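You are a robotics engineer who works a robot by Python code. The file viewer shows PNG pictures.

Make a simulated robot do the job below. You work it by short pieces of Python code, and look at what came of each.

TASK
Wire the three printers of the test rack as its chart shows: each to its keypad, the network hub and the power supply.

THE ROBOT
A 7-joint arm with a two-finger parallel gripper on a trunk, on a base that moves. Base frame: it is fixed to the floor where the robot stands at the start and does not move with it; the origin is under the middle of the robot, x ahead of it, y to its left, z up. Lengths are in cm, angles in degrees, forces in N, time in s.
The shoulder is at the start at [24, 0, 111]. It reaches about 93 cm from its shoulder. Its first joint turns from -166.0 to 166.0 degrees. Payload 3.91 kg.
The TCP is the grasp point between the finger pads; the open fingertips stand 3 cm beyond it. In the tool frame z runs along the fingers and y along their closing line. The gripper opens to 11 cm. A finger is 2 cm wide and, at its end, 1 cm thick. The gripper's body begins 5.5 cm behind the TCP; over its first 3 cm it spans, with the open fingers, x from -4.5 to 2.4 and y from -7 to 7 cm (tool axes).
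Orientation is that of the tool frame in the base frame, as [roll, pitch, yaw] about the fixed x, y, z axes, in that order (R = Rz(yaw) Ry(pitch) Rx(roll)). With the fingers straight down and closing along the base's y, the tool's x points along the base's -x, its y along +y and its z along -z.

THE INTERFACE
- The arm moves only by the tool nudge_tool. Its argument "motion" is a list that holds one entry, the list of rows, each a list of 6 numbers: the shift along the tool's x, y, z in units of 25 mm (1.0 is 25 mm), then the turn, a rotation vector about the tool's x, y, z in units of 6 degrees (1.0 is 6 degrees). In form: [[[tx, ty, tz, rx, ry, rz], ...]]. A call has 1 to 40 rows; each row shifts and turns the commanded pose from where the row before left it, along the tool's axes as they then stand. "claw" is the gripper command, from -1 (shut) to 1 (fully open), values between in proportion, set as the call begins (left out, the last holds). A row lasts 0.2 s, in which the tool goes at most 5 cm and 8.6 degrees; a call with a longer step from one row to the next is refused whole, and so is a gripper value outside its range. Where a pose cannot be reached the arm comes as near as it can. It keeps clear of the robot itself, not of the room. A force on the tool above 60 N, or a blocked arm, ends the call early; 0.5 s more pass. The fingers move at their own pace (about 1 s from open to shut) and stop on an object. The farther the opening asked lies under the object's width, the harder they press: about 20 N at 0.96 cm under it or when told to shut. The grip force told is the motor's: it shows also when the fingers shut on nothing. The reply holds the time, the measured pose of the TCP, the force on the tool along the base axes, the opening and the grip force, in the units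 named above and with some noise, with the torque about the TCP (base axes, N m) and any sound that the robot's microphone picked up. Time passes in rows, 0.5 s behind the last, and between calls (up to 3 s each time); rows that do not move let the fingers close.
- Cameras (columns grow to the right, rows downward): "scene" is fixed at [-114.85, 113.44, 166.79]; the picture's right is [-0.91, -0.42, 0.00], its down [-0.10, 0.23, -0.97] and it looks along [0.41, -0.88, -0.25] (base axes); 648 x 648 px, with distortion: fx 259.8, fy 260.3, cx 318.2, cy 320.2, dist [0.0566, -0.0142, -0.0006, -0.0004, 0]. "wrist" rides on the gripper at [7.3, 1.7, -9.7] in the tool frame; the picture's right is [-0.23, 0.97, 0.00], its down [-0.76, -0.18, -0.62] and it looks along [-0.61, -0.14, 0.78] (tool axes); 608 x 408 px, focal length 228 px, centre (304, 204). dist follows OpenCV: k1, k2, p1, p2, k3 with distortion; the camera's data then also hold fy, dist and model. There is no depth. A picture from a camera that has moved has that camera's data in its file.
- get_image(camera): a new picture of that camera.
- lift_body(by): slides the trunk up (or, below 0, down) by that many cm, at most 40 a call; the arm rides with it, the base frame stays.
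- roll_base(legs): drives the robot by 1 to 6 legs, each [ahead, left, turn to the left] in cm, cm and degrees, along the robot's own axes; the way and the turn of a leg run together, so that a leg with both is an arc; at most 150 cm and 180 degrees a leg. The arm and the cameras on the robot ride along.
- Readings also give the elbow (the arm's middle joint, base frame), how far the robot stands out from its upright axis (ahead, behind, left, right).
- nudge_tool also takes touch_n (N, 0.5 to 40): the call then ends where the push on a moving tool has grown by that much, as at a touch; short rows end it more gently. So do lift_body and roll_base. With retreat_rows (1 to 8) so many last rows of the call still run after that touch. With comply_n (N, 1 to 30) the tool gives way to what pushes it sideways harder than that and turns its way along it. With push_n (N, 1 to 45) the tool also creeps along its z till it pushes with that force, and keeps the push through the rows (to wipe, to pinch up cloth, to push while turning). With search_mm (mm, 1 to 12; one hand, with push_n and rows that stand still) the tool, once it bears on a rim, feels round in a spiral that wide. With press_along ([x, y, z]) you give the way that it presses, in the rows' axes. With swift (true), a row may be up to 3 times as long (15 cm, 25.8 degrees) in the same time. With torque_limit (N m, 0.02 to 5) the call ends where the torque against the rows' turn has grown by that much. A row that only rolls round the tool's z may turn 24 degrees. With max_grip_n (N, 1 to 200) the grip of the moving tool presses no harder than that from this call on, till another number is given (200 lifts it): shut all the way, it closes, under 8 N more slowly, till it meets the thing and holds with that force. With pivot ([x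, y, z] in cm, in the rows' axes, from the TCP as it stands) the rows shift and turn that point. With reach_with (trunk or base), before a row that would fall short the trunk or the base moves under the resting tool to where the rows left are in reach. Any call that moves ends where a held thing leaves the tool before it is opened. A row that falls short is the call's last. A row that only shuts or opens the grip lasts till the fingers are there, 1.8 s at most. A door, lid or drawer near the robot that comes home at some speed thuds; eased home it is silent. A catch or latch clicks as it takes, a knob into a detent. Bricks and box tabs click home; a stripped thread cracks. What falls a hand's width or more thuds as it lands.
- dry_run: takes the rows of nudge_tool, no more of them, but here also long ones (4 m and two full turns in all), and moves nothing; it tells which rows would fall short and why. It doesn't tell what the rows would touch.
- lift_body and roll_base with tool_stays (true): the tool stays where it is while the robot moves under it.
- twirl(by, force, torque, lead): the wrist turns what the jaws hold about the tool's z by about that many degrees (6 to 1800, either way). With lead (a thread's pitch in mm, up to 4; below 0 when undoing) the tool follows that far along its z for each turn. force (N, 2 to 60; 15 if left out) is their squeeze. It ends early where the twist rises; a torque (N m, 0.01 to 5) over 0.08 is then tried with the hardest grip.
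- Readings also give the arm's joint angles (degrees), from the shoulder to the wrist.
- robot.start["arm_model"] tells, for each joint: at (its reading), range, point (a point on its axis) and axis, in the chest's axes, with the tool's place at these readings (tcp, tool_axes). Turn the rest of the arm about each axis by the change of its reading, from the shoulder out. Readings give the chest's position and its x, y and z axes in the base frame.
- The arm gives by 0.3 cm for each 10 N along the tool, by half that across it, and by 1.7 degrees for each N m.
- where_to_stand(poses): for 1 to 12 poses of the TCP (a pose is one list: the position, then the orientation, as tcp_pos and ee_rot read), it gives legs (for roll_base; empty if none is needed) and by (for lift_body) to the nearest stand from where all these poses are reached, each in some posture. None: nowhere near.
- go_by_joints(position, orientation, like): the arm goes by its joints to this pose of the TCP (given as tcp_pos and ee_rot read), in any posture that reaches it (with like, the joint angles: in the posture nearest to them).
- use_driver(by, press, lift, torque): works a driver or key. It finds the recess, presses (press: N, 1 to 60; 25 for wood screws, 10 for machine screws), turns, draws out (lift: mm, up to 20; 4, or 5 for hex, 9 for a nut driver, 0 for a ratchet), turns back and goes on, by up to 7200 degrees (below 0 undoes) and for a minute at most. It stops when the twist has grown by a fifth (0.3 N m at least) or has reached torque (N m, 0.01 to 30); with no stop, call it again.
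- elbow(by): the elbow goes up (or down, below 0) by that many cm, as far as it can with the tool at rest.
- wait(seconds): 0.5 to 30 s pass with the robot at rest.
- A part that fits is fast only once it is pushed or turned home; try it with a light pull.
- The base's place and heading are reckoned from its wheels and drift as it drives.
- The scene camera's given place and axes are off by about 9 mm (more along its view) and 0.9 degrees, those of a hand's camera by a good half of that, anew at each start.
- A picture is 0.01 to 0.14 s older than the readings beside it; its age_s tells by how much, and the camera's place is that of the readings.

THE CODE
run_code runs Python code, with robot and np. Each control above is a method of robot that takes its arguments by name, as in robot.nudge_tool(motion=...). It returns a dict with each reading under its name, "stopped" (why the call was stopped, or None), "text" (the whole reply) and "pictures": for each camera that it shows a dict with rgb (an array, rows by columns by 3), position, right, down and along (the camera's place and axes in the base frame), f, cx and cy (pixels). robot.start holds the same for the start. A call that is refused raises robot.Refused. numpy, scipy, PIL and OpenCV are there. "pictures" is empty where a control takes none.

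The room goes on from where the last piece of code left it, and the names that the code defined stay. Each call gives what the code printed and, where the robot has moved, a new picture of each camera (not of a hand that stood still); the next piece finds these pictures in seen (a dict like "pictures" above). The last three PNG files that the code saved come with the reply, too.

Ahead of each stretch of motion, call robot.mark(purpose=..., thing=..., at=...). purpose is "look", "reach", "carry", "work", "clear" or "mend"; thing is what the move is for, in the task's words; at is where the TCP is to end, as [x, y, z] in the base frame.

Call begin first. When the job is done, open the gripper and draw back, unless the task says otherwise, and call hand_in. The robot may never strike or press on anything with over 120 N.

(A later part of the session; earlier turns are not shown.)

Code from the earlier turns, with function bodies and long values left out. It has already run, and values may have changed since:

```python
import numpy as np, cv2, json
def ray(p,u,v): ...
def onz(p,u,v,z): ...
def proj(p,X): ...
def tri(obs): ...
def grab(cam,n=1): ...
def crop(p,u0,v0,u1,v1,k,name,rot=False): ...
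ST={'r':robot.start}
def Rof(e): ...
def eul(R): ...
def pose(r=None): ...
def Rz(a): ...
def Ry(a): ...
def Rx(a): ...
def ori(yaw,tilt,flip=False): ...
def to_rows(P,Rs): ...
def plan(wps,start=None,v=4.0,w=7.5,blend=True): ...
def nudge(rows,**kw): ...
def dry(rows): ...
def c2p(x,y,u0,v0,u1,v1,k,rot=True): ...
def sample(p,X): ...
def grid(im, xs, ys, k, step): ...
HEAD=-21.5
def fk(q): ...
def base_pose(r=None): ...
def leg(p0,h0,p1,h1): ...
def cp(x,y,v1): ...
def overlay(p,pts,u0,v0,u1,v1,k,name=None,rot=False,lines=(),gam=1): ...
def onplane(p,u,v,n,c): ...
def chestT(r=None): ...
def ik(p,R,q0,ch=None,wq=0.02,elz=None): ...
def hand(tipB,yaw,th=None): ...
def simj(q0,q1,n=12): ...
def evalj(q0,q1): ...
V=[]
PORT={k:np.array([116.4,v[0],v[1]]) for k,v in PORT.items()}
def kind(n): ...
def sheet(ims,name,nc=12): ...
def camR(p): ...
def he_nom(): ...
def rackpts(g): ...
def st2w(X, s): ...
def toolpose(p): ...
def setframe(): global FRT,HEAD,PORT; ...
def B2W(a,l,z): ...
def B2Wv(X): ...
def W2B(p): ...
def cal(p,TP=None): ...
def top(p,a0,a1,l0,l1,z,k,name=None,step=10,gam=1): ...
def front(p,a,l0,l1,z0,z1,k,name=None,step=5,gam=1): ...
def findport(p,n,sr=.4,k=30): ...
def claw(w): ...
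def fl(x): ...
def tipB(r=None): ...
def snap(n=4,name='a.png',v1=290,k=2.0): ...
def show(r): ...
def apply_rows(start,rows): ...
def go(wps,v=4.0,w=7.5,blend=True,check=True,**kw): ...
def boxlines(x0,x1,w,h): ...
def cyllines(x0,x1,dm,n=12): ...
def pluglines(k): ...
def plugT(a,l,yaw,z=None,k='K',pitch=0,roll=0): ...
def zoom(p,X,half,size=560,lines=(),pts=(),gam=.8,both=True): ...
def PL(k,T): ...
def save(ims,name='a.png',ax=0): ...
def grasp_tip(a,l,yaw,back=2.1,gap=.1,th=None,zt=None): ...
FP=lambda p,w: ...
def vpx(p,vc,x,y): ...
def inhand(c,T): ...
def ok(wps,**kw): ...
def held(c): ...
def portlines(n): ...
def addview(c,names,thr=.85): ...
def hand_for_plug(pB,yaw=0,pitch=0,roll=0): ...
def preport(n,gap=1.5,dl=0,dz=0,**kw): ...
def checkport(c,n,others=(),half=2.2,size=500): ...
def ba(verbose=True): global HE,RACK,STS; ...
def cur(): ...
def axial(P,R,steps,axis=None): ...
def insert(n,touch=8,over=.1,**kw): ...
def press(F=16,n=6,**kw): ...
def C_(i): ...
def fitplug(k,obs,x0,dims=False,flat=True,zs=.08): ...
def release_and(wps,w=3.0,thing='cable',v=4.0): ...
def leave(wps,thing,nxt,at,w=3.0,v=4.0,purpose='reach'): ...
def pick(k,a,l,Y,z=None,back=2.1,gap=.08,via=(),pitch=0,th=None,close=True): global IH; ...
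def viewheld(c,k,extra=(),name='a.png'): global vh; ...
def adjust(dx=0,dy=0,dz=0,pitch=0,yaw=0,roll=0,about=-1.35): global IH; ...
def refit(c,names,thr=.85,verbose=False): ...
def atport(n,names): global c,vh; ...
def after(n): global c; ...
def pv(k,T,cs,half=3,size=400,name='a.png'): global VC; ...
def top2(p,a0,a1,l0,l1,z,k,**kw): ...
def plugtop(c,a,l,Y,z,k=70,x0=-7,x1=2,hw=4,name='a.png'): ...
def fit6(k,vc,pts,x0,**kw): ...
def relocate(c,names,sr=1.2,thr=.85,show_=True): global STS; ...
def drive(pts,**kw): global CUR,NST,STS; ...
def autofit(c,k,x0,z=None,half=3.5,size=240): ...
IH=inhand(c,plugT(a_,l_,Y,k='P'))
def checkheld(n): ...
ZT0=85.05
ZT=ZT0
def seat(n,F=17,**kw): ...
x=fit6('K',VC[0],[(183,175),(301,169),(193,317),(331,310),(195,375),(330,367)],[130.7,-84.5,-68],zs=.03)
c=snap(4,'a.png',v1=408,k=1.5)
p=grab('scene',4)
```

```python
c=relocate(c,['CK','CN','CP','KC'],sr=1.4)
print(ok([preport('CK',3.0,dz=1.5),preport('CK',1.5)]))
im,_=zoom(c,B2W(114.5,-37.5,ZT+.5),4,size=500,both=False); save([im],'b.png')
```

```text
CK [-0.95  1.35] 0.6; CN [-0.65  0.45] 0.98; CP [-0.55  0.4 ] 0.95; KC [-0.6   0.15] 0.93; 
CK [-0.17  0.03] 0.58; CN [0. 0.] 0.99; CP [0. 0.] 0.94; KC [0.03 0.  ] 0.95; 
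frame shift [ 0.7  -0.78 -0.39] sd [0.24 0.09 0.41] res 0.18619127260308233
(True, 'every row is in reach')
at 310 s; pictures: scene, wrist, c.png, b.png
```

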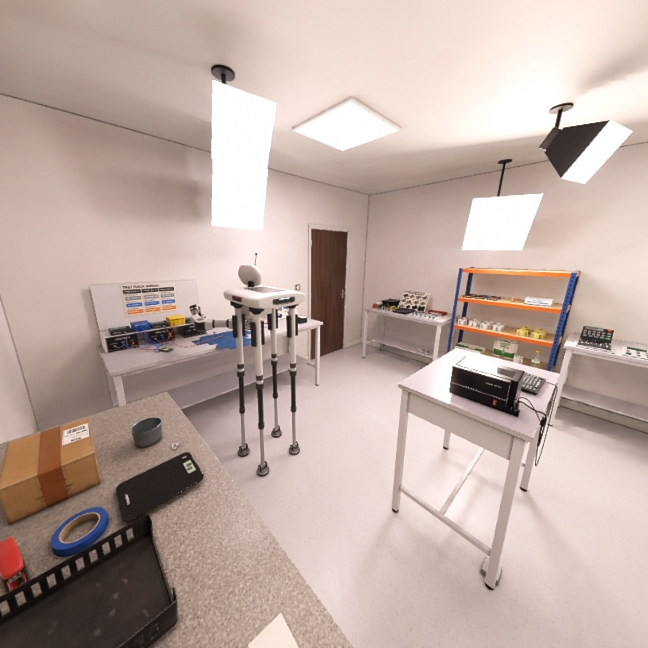

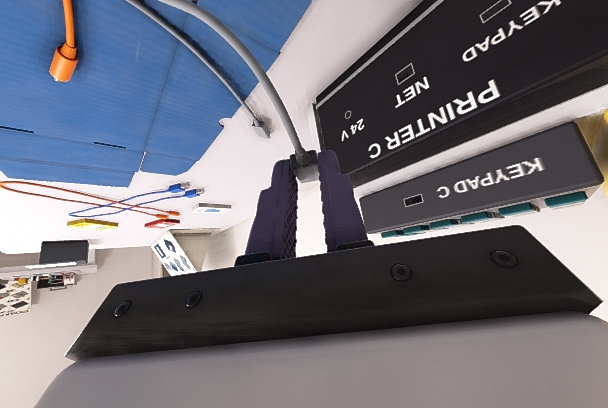

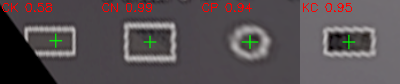

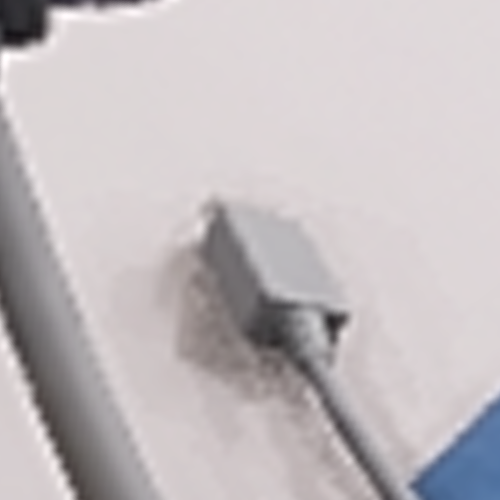

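```python
robot.mark(purpose='carry',thing='keypad cable of printer C',at=fl(hand_for_plug(PORT['CK'])[0]))
r=go([preport('CK',3.5,dl=-2,dz=1.5,yaw=-8),preport('CK',1.8)],v=3.0)
c=snap(4,'b.png',v1=408,k=1.5)
c=relocate(c,['CN','CP','KC','P2','P3'],sr=.9); checkheld('CK')
```

```text
t 312.4 tip [112.17 -13.24  90.07] yaw -0.1 tilt 38.3 roll 0.1 Fb [ 0.48 -0.67 -0.6 ] T [0.0, 0.01, 0.01] w 1.49 gf 19.8
   q [-65.6, 89.8, 92.6, 81.8, -77.7, -50.9, -20.4] elbow [ 61.97  -6.84 110.01]
view 80
CN [-0.15  0.  ] 0.9; CP [-0.15 -0.05] 0.91; KC [0.9 0.1] 0.59; P2 [ 0.9 -0.9] 0.52; P3 [ 0.55 -0.15] 0.46; 
CN [0. 0.] 0.95; CP [0. 0.] 0.96; KC [0.33 0.17] 0.39; P2 [-0.03 -0.07] 0.32; P3 [ 0.33 -0.07] 0.42; 
frame shift [ 0.05 -0.15 -0.08] sd [0.37 0.1  0.51] res 0.07437532020756521
plug tip - port [-1.75  0.09  0.05] axis [57.3  -0.06  0.23]
at 312 s; pictures: scene, wrist, b.png, c.png, a.png
```

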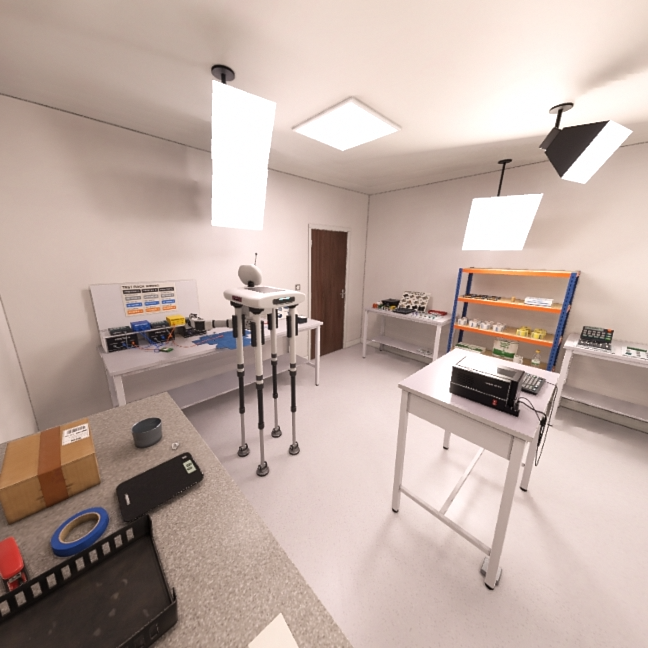

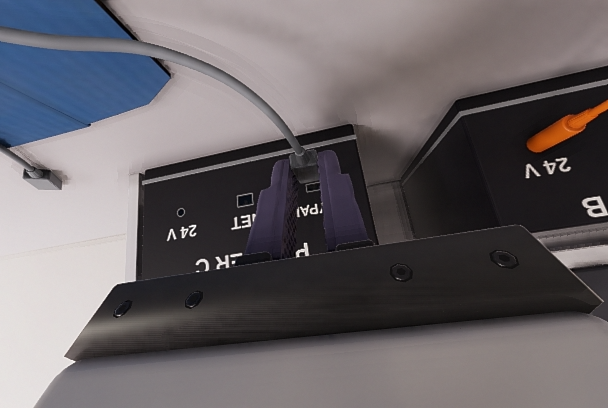

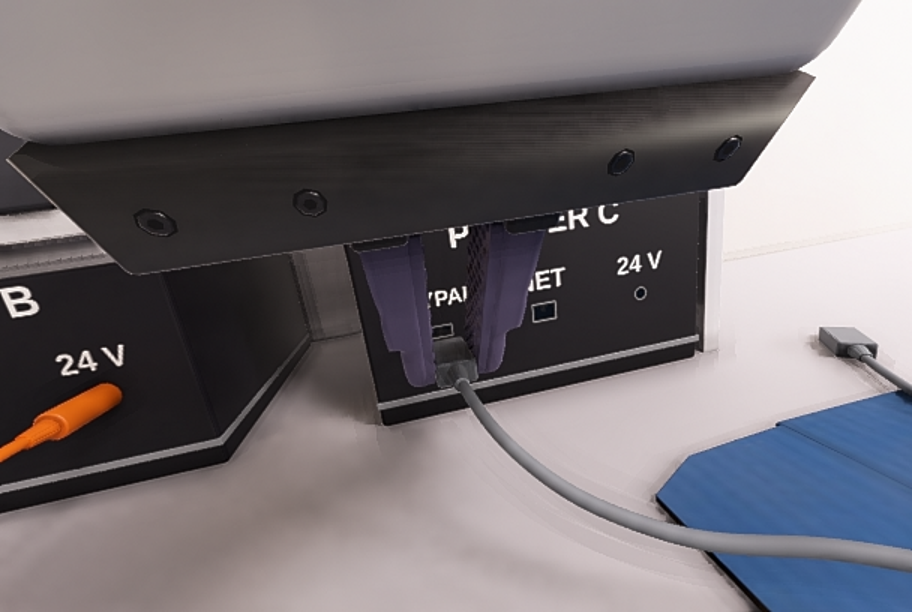

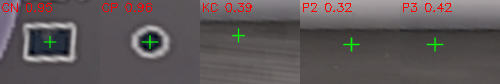

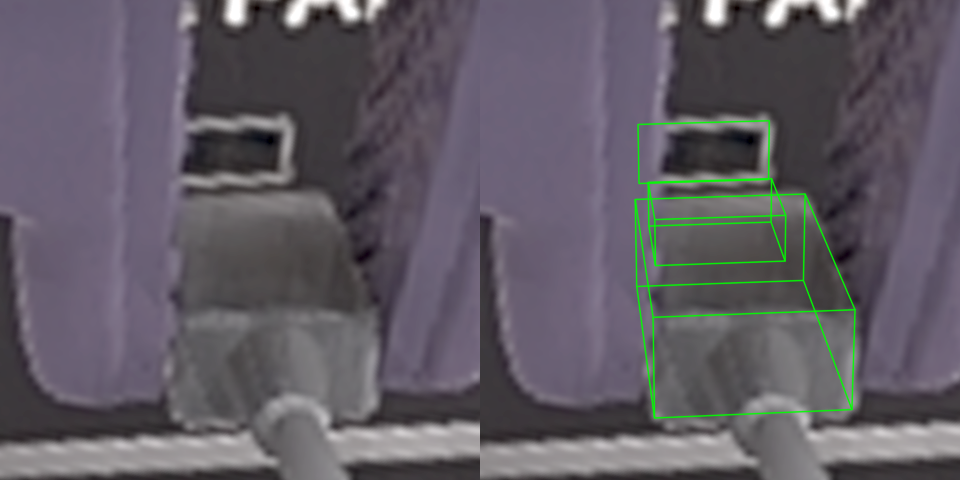

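```python
robot.mark(purpose='work',thing='keypad cable of printer C',at=fl(hand_for_plug(PORT['CK'])[0]))
s=seat('CK'); print(s); after('CK')
top(c,90,125,-50,0,ZT+.4,14,'b.png',step=5)
```

```text
t 315.6 tip [114.57 -13.    90.23] yaw 0.1 tilt 37.7 roll -0.0 Fb [-0.28  0.97 -0.6 ] T [0.04, 0.0, 0.06] w 1.49 gf 19.7
   q [-61.2, 89.1, 91.4, 75.0, -79.2, -51.9, -17.1] elbow [ 64.44  -8.27 109.66]
    stopped in row 13: the force on the tool changed by as much as was asked; the commanded pose now lies on the row's line, as far along as the tool got
body front - port [-0.36  0.17  0.12]
t 317.0 tip [114.96 -13.13  90.19] yaw 0.0 tilt 36.9 roll -0.0 Fb [-14.19  -1.13  -1.6 ] T [0.13, 0.37, -0.02] w 1.49 gf 19.9
   q [-59.8, 89.0, 91.0, 72.7, -79.9, -53.0, -15.9] elbow [ 65.08  -8.66 110.01]
    mean force: [-8.42, 3.37, -1.68]
    heard: snap
body front - port [0.03 0.04 0.06]
True
view 81
at 317 s; pictures: scene, wrist, a.png, b.png
```

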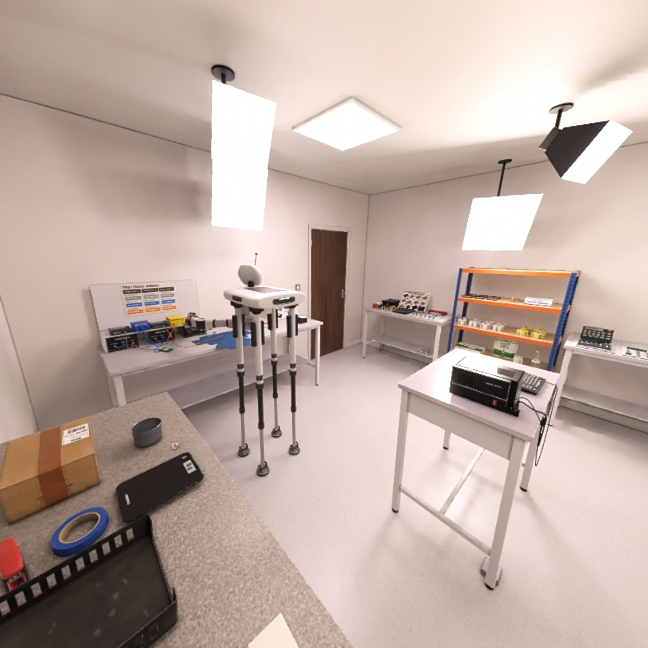

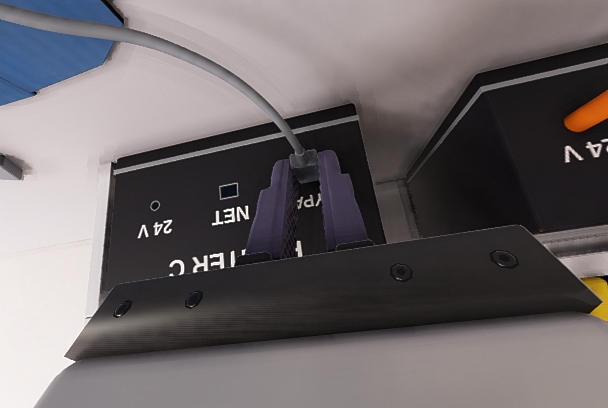

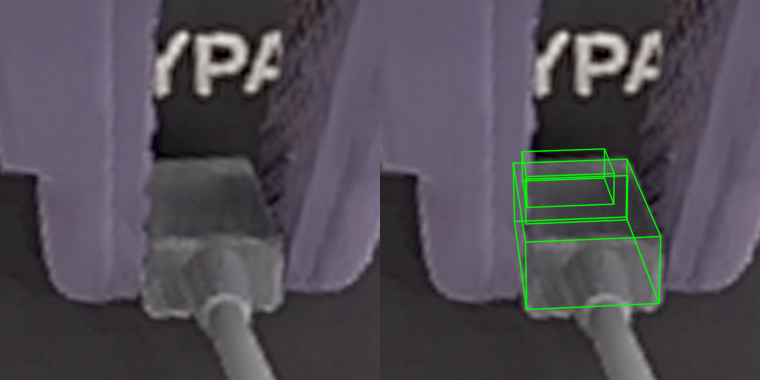

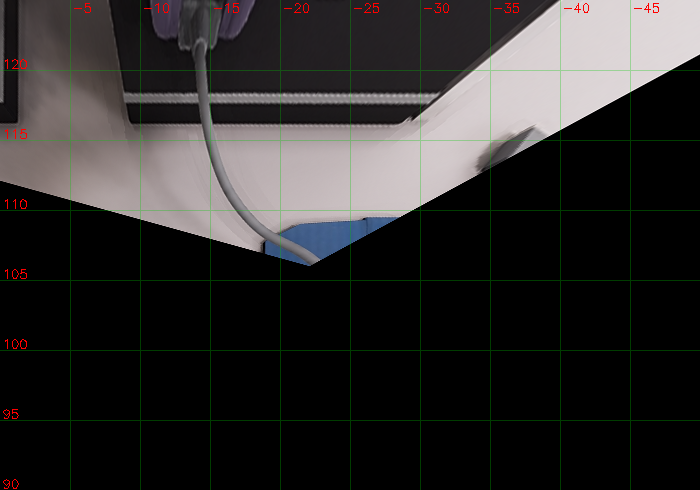

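```python
c79=cal(V[79],V[79].get('fit'))
ZT=ZT0+.3
xo=autofit(c79,'P',[95,-39,-100])
pv('P',plugT(*xo,k='P'),[c79],name='a.png',size=450)
top(c79,80,125,-70,-15,ZT+.4,14,'b.png',step=5)
gt=grasp_tip(*xo); print(gt)
print(ok([hand([106,-17,97],-15),hand(gt+[2,3,9],-80),hand(gt+[0,0,5],xo[2]),hand(gt,xo[2])]))
```

```text
auto [  95.02  -36.98 -103.09] miss 0.02850521436848204
[ 95.32 -35.7   86.07]
(True, 'every row is in reach')
at 317 s; pictures: scene, wrist, a.png, b.png
```

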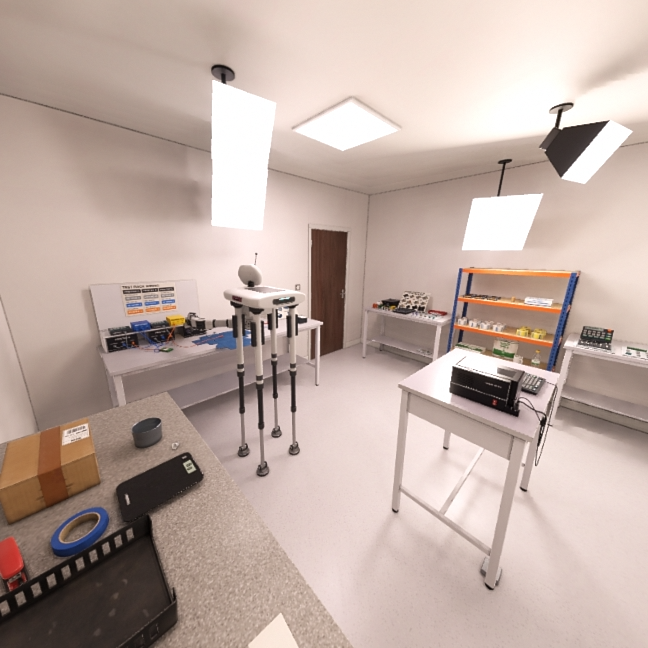

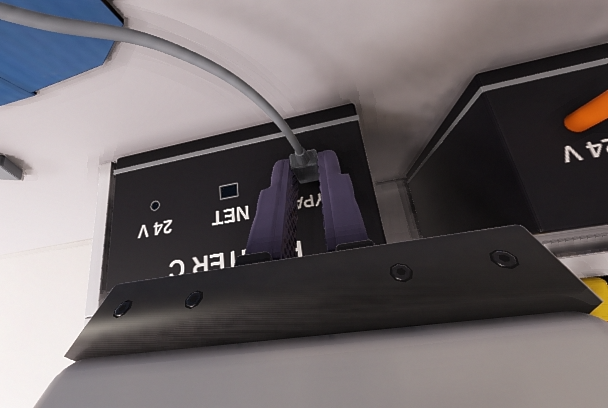

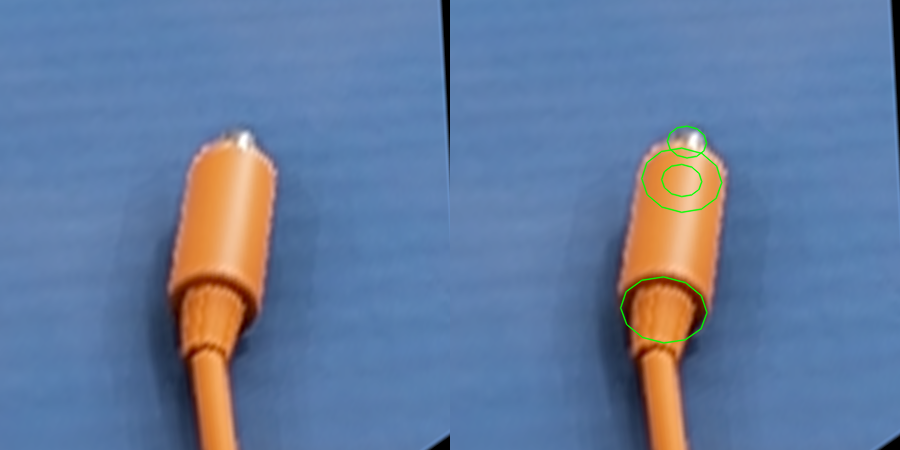

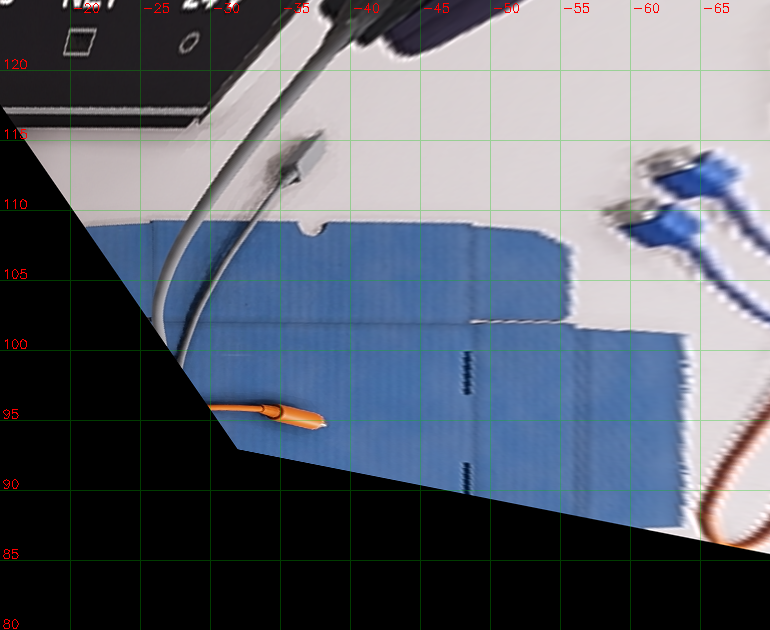

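```python
r=leave([hand([106,-17,96],-15),hand(gt+[2,3,8.5],-80),hand(gt+[0,0,5],xo[2])],'keypad cable of printer C','power cable of printer B',hand(gt,xo[2])[0],w=2.9)
c=snap(4,'b.png',v1=408,k=1.5)
xo=autofit(c,'P',xo)
pv('P',plugT(*xo,k='P'),[c],name='a.png',size=450)
```

```text
t 322.1 tip [ 96.   -35.83  90.66] yaw -103.1 tilt 37.8 roll 1.3 Fb [-0.13  1.13  0.5 ] T [-0.01, -0.01, 0.03] w 2.9 gf 0.1
   q [-59.2, 80.2, 80.9, 87.0, -116.1, -87.9, 75.4] elbow [ 65.42  -9.34 104.6 ]
view 82
auto [  95.02  -37.25 -103.37] miss 0.03766233766233766
at 322 s; pictures: scene, wrist, b.png, a.png
```

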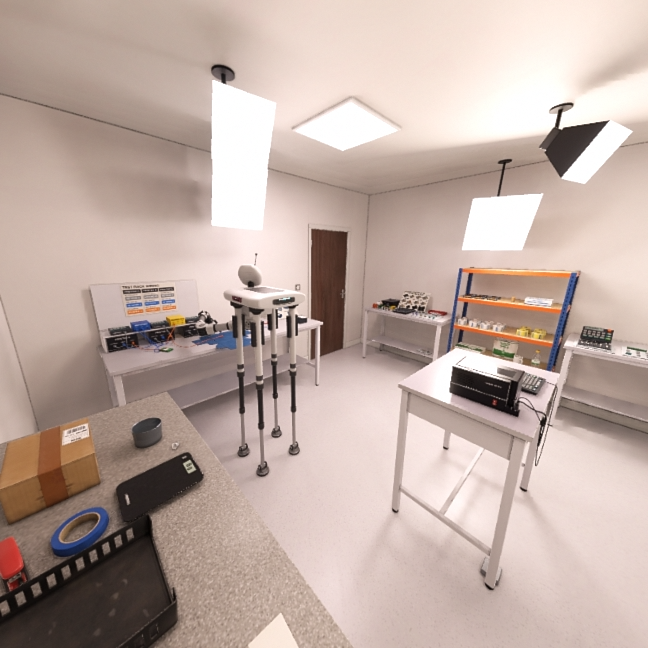

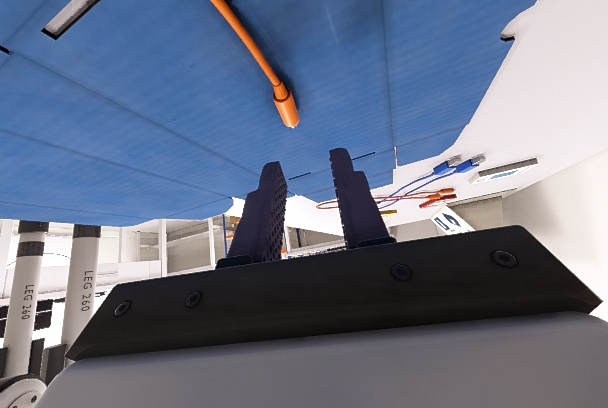

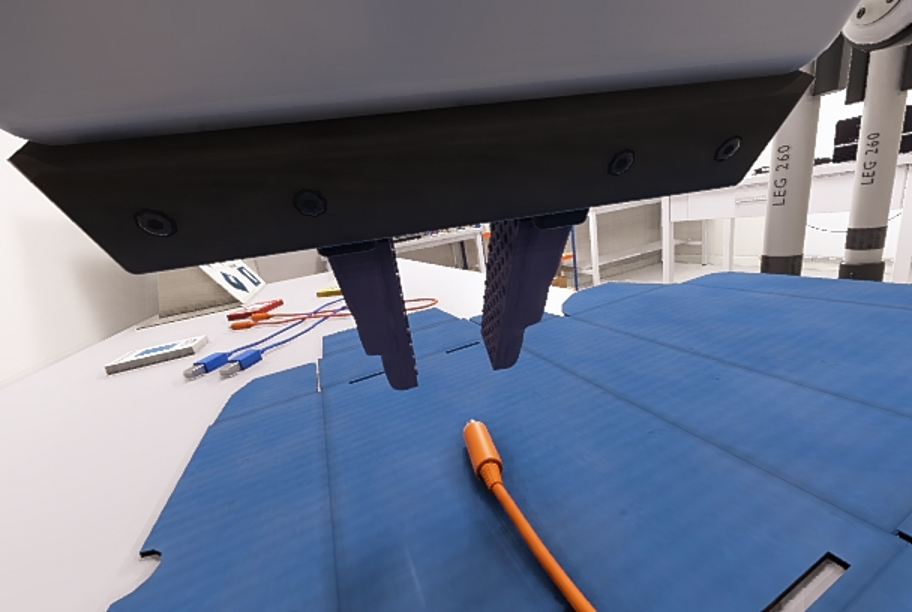

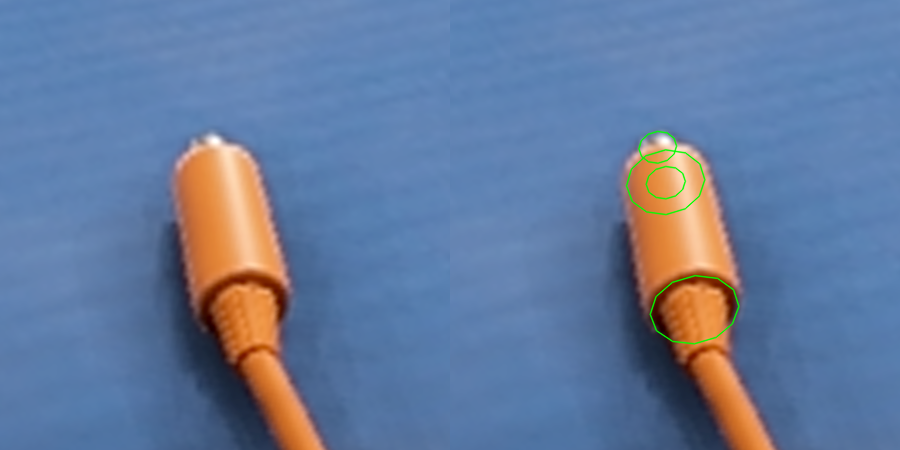

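```python
am=robot.start['arm_model']; print(am)
print(ST['r']['text'])
p=grab('scene',6); crop(p,140,290,260,370,8,'c.png')
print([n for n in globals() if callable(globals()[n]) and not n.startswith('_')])
```

```text
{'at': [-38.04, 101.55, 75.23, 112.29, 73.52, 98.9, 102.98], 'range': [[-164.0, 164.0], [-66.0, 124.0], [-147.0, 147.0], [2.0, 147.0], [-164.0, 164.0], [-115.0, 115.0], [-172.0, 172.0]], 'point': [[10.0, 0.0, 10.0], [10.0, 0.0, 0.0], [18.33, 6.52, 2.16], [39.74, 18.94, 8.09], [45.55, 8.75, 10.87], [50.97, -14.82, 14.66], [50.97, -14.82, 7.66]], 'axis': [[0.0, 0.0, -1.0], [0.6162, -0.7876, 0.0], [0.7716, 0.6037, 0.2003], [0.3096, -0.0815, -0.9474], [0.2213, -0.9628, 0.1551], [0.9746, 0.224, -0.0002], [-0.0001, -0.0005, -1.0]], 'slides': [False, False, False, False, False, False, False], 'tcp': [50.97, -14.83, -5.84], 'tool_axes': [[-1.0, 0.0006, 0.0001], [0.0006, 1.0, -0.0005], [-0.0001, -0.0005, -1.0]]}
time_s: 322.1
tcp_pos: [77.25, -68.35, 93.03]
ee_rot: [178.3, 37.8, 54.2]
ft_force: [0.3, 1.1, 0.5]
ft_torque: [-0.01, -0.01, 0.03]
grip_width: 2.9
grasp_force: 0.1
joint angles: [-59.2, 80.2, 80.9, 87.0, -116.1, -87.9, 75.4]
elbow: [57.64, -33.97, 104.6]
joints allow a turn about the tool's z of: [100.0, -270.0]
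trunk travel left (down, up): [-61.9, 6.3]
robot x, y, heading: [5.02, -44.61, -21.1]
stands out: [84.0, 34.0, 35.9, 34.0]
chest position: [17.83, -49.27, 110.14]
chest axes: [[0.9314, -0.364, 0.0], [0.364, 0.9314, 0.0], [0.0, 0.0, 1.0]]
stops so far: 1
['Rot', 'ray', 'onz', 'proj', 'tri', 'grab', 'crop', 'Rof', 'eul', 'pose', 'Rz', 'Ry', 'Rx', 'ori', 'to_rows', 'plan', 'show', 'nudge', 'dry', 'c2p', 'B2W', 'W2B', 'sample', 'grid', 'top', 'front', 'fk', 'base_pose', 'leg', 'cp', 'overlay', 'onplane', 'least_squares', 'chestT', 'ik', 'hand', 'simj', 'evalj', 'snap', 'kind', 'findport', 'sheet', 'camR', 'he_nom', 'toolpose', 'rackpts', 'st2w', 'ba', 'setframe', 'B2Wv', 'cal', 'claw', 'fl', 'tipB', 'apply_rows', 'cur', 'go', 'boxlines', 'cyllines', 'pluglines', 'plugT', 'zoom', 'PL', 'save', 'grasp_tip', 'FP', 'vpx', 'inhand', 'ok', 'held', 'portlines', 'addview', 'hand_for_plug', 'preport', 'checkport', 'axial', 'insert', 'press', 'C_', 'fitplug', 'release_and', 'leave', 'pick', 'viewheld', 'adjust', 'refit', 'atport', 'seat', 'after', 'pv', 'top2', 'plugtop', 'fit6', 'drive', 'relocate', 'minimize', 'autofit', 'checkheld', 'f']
at 322 s; pictures: c.png
```

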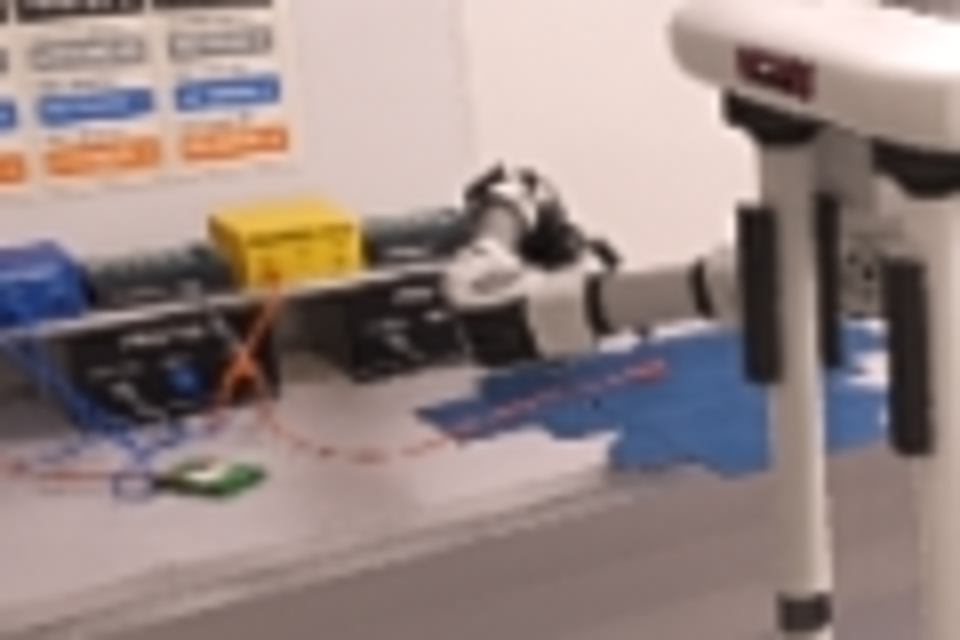

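```python
r=pick('P',*xo,gap=.08)
```

```text
t 324.6 tip [ 95.26 -35.69  86.02] yaw -103.5 tilt 38.1 roll -0.1 Fb [-0.   -0.54  0.6 ] T [0.01, -0.03, -0.01] w 2.9 gf 0.1
   q [-59.6, 76.4, 84.2, 86.4, -113.3, -86.7, 77.7] elbow [ 64.38  -9.57 102.43]
t 325.4 tip [ 95.26 -35.7   86.02] yaw -103.3 tilt 37.9 roll -0.6 Fb [-0.13  0.06 -1.  ] T [-0.02, -0.01, -0.04] w 1.05 gf 19.7
   q [-59.4, 76.6, 84.3, 86.3, -113.3, -86.9, 77.4] elbow [ 64.85  -9.51 102.56]
    mean force: [-0.14, 0.22, 0.18]
view 83
IH [-1.1  0.   4. ]
at 325 s; pictures: scene, wrist, a.png
```

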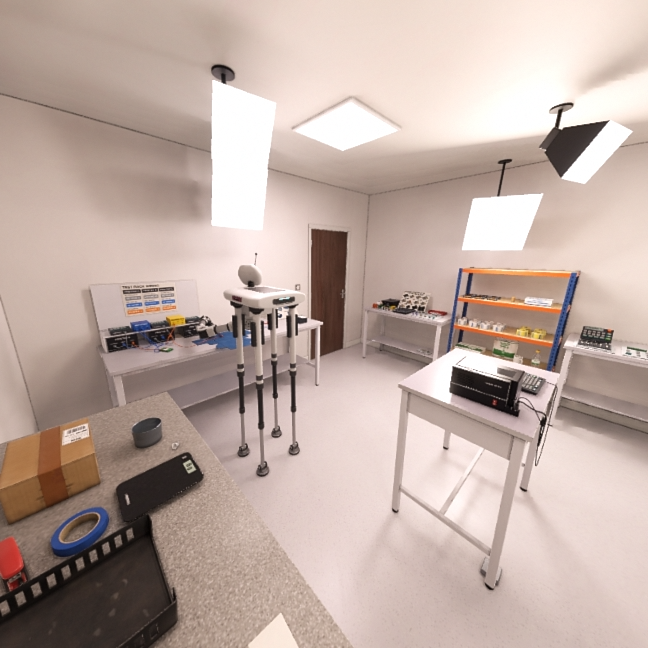

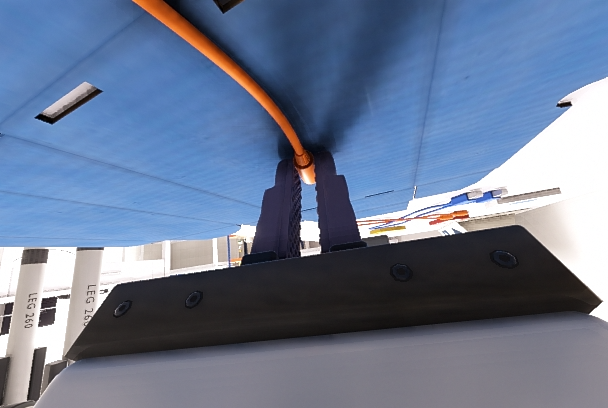

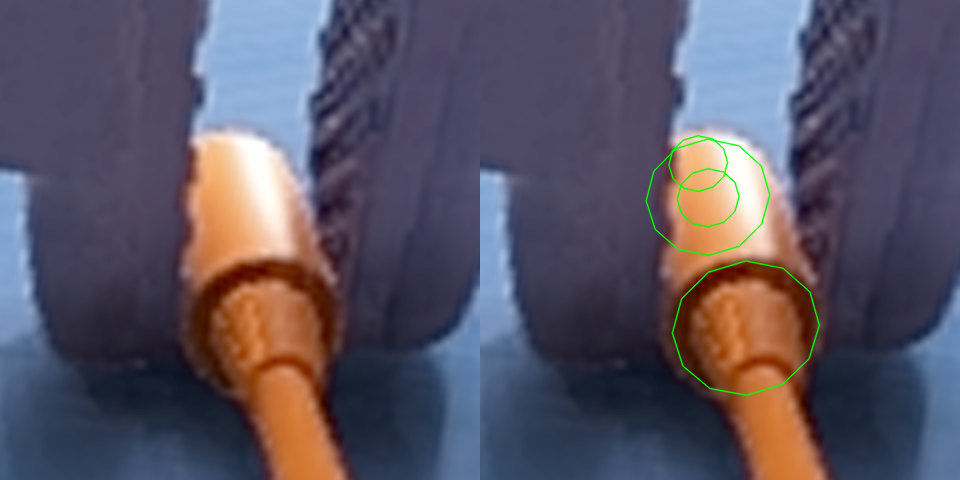

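```python
adjust(0,.03,.03); ZT=ZT0
robot.mark(purpose='carry',thing='power cable of printer B',at=fl(hand_for_plug(PORT['P3'])[0]))
r=go([hand([95.5,-34.5,91],-100),hand([101,-20,100.5],-45),preport('P3',4.0,dl=-.7,dz=.3,yaw=-6),preport('P3',1.5)],v=3.5)
c=snap(4,'b.png',v1=408,k=1.5)
c=relocate(c,['CN','CP','KC','P2'],sr=.6); checkheld('P3')
```

```text
t 329.2 tip [112.43  -9.23 100.91] yaw 0.1 tilt 38.1 roll -0.1 Fb [-0.11  0.28  0.2 ] T [0.02, -0.01, 0.0] w 1.05 gf 20.1
   q [-65.5, 98.1, 86.6, 74.3, -90.2, -57.8, -10.8] elbow [ 61.99  -7.1  115.33]
view 84
CN [0.3  0.23] 0.97; CP [0.4  0.23] 0.91; KC [0.3 0.1] 0.93; P2 [0.1 0.1] 0.96; 
CN [0. 0.] 0.97; CP [0.03 0.  ] 0.92; KC [0. 0.] 0.95; P2 [0. 0.] 0.96; 
frame shift [0.16 0.13 0.16] sd [0.16 0.08 0.27] res 0.16098444359198538
plug tip - port [-1.88 -0.31  0.32] axis [57.3   0.02  0.22]
at 329 s; pictures: scene, wrist, b.png, c.png, a.png
```

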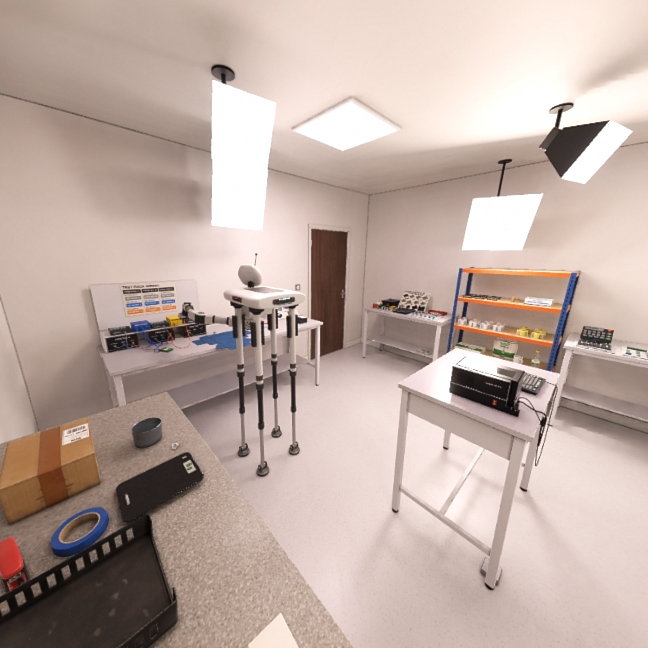

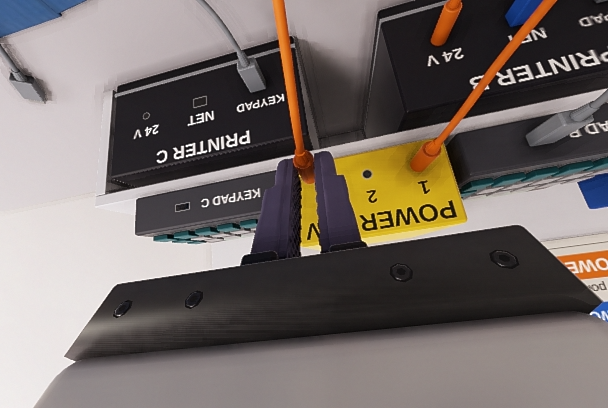

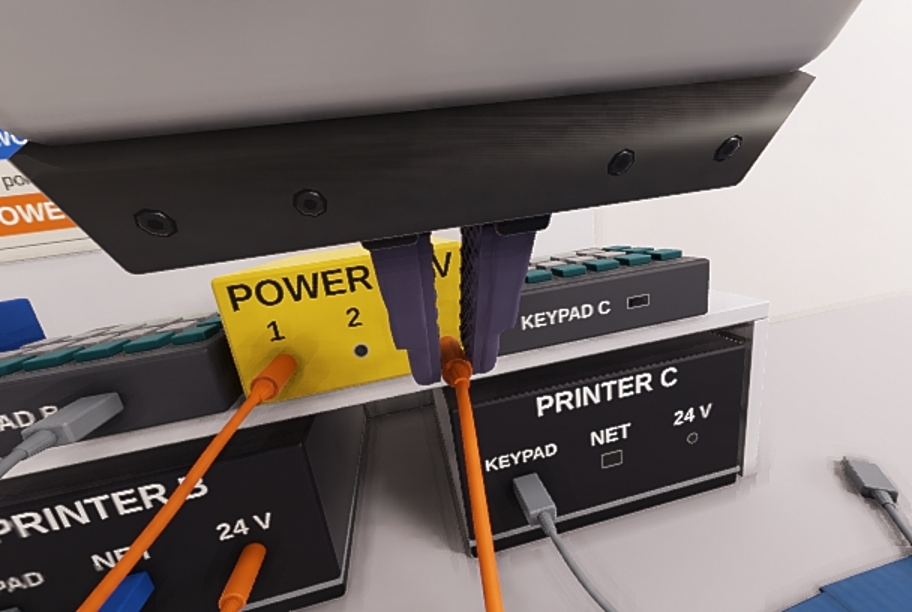

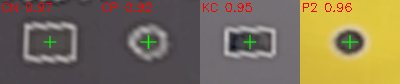

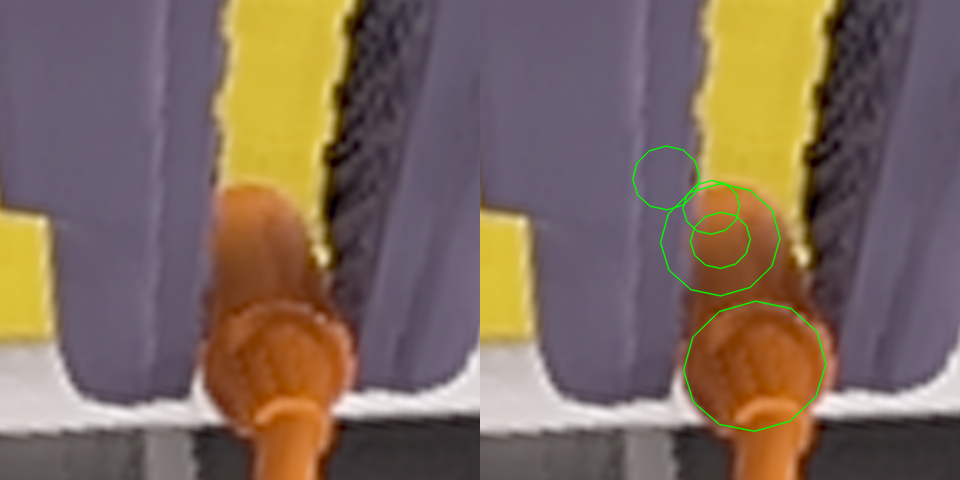

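```python
adjust(0,-.015,0)
print(PORT['P3'],PORT['P2'],W2B(tipB()) if False else '')
robot.mark(purpose='work',thing='power cable of printer B',at=fl(hand_for_plug(PORT['P3'])[0]))
s=seat('P3'); print(s); after('P3')
```

```text
[116.44  -8.96 100.46] [116.44  -5.16 100.46] 
t 331.6 tip [113.97  -8.85 100.26] yaw -0.2 tilt 37.4 roll -0.2 Fb [-1.89 -0.1   0.9 ] T [0.02, 0.06, 0.07] w 1.05 gf 20.2
   q [-61.7, 98.1, 87.6, 67.8, -92.2, -58.1, -7.4] elbow [ 63.87  -8.24 115.19]
    stopped in row 10: the force on the tool changed by as much as was asked; the commanded pose now lies on the row's line, as far along as the tool got
body front - port [-0.99  0.12 -0.3 ]
NOT ENTERED
False
view 85
at 332 s; pictures: scene, wrist, a.png
```

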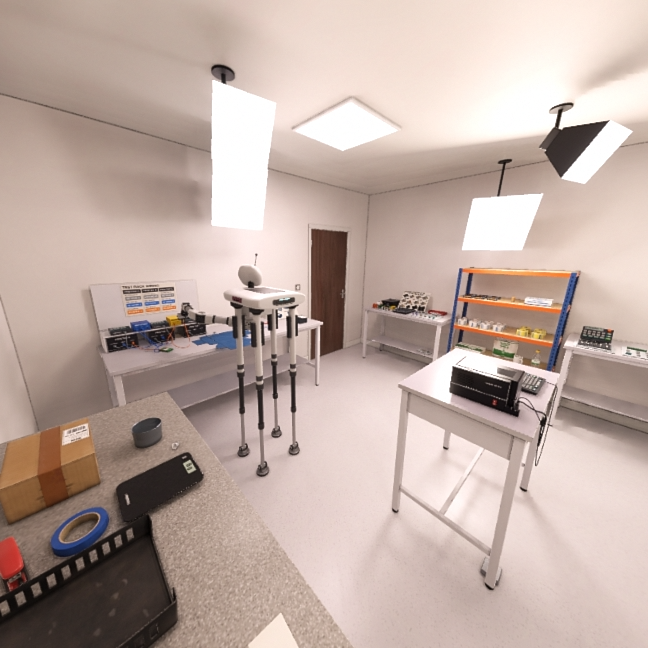

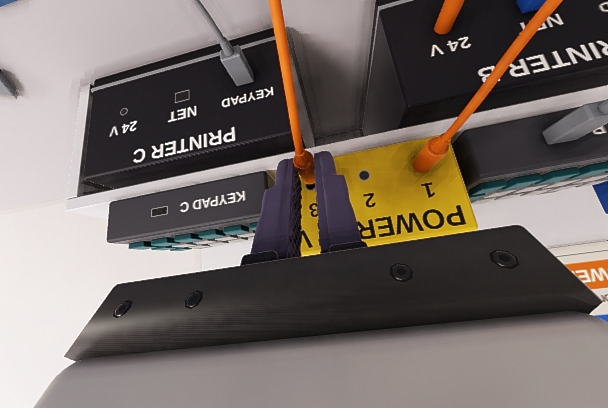

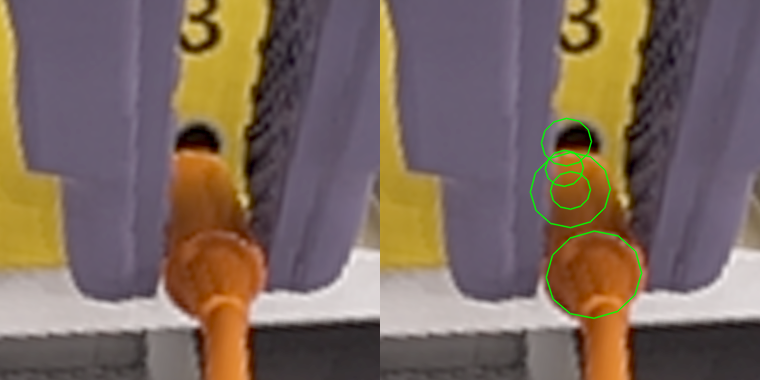

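```python
c=snap(4,None)
c=relocate(c,['CN','CP','KC','P2'],sr=.6); checkheld('P3')
P,R=pose(); print('reading-based',W2B(P+R@(IH[0]+IH[1]@[.9,0,0]))-PORT['P3'])
```

```text
view 86
CN [-0.3 -0.2] 0.94; CP [-0.43 -0.23] 0.95; KC [-0.33 -0.07] 0.94; P2 [-0.13 -0.03] 0.99; 
CN [0. 0.] 0.94; CP [0. 0.] 0.94; KC [0. 0.] 0.93; P2 [0. 0.] 0.99; 
frame shift [-0.04 -0.15 -0.32] sd [0.14 0.08 0.24] res 0.029420620670720155
plug tip - port [ 0.09  0.19 -0.38] axis [57.3   0.19 -0.48]
reading-based [ 0.05  0.26 -0.3 ]
at 332 s; pictures: c.png, a.png
```

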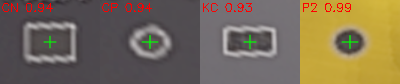

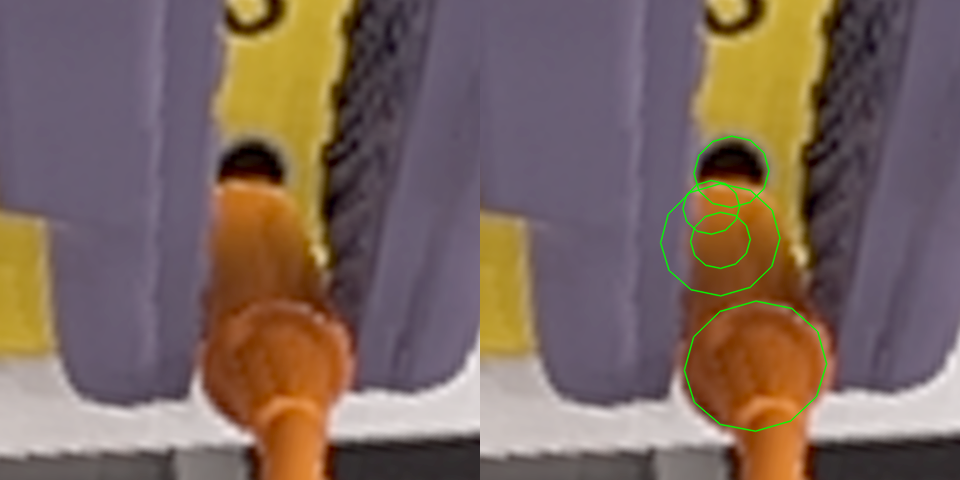

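```python
robot.mark(purpose='mend',thing='power cable of printer B',at=fl(hand_for_plug(PORT['P3'])[0]))
s=seat('P3',dz=-.03); print(s); after('P3')
```

```text
t 334.3 tip [114.64  -9.01 100.57] yaw 0.4 tilt 37.7 roll 0.0 Fb [0.74 1.37 0.2 ] T [0.02, -0.03, 0.05] w 1.05 gf 19.8
   q [-60.9, 98.0, 87.1, 67.0, -91.5, -58.3, -7.6] elbow [ 64.12  -8.61 115.24]
    stopped in row 11: the force on the tool changed by as much as was asked; the commanded pose now lies on the row's line, as far along as the tool got
body front - port [-0.32 -0.03  0.02]
t 335.7 tip [114.96  -8.8  100.59] yaw 0.1 tilt 37.4 roll 0.1 Fb [-15.02  -0.96  -0.7 ] T [0.16, 0.33, 0.05] w 1.05 gf 19.7
   q [-59.6, 97.7, 86.8, 65.0, -91.7, -58.9, -6.4] elbow [ 65.11  -9.11 115.05]
    mean force: [-8.67, 3.65, -0.81]
    heard: snap
body front - port [0.   0.18 0.03]
True
view 87
at 336 s; pictures: scene, wrist, a.png
```

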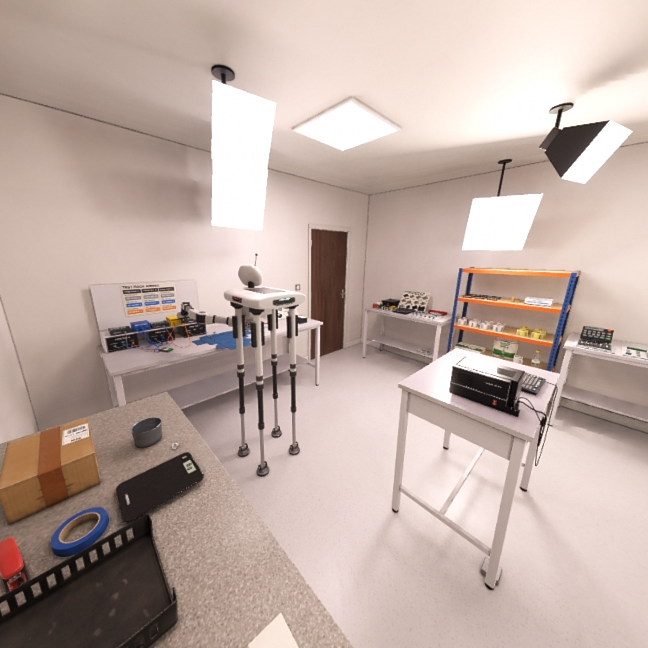

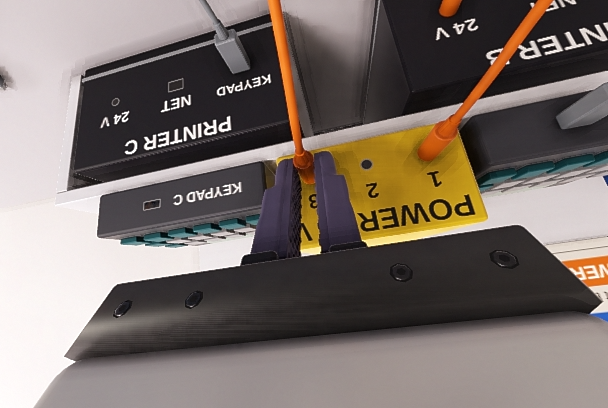

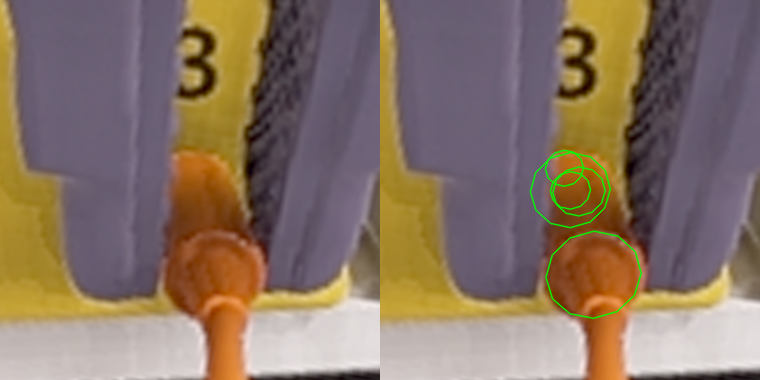

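```python
c79=cal(V[79],V[79].get('fit'))
top(c79,75,125,-115,-45,ZT+.4,11,'a.png',step=5)
for i in range(66,76):
    v=V[i]; print(i, W2B(v['position']).round(0), (Rz(HEAD).T@np.array(v['along'])).round(2), v['st'])
```

```text
66 [ 98.   1. 106.] [ 0.96 -0.12 -0.24] 4
67 [101.   1. 106.] [ 0.96 -0.13 -0.25] 4
68 [ 91. -25.  98.] [-0.13 -0.96 -0.24] 4
69 [ 93. -23.  92.] [-0.25 -0.94 -0.24] 4
70 [ 98.  29. 106.] [ 0.96 -0.13 -0.24] 4
71 [100.  29. 106.] [ 0.96 -0.14 -0.25] 4
72 [100.  29. 106.] [ 0.96 -0.13 -0.26] 4
73 [ 94.   3. 116.] [ 0.56 -0.74 -0.37] 4
74 [104. -67. 116.] [ 0.56 -0.74 -0.37] 5
75 [104. -67. 116.] [ 0.56 -0.74 -0.37] 5
at 336 s; pictures: a.png
```

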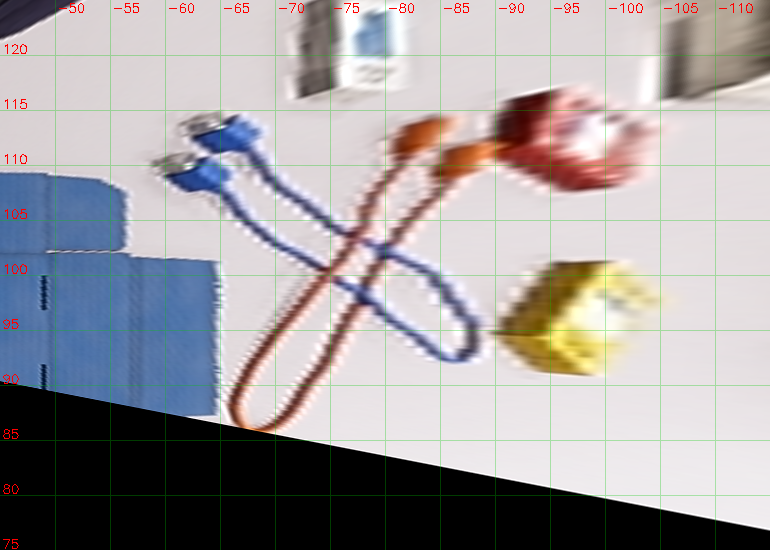

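```python
gt=grasp_tip(110,-61.5,55)
wps=[hand([106,-16,107],5),hand(gt+[-3,10,14],38),hand(gt+[-.5,0,6],55)]
print(ok(wps+[hand(gt,55)]))
r=leave(wps,'power cable of printer B','network cable of printer C',hand(gt,55)[0],w=2.8)
c=snap(4,'b.png',v1=408,k=1.5)
c=snap(4,None)
xb=autofit(c,'N',[110,-61.5,55])
pv('N',plugT(*xb,k='N'),[c],name='a.png',size=500)
```

```text
(True, 'every row is in reach')
t 341.3 tip [109.43 -62.61  91.68] yaw 55.0 tilt 38.6 roll -0.5 Fb [-0.39  0.17 -0.8 ] T [-0.01, -0.04, 0.02] w 2.85 gf 0.2
   q [7.1, 97.1, 105.2, 54.1, -69.5, -97.7, -113.9] elbow [ 79.43 -45.72 114.08]
view 88
view 89
auto [109.86 -61.86  55.52] miss 0.023598326359832635
at 341 s; pictures: scene, wrist, b.png, a.png
```

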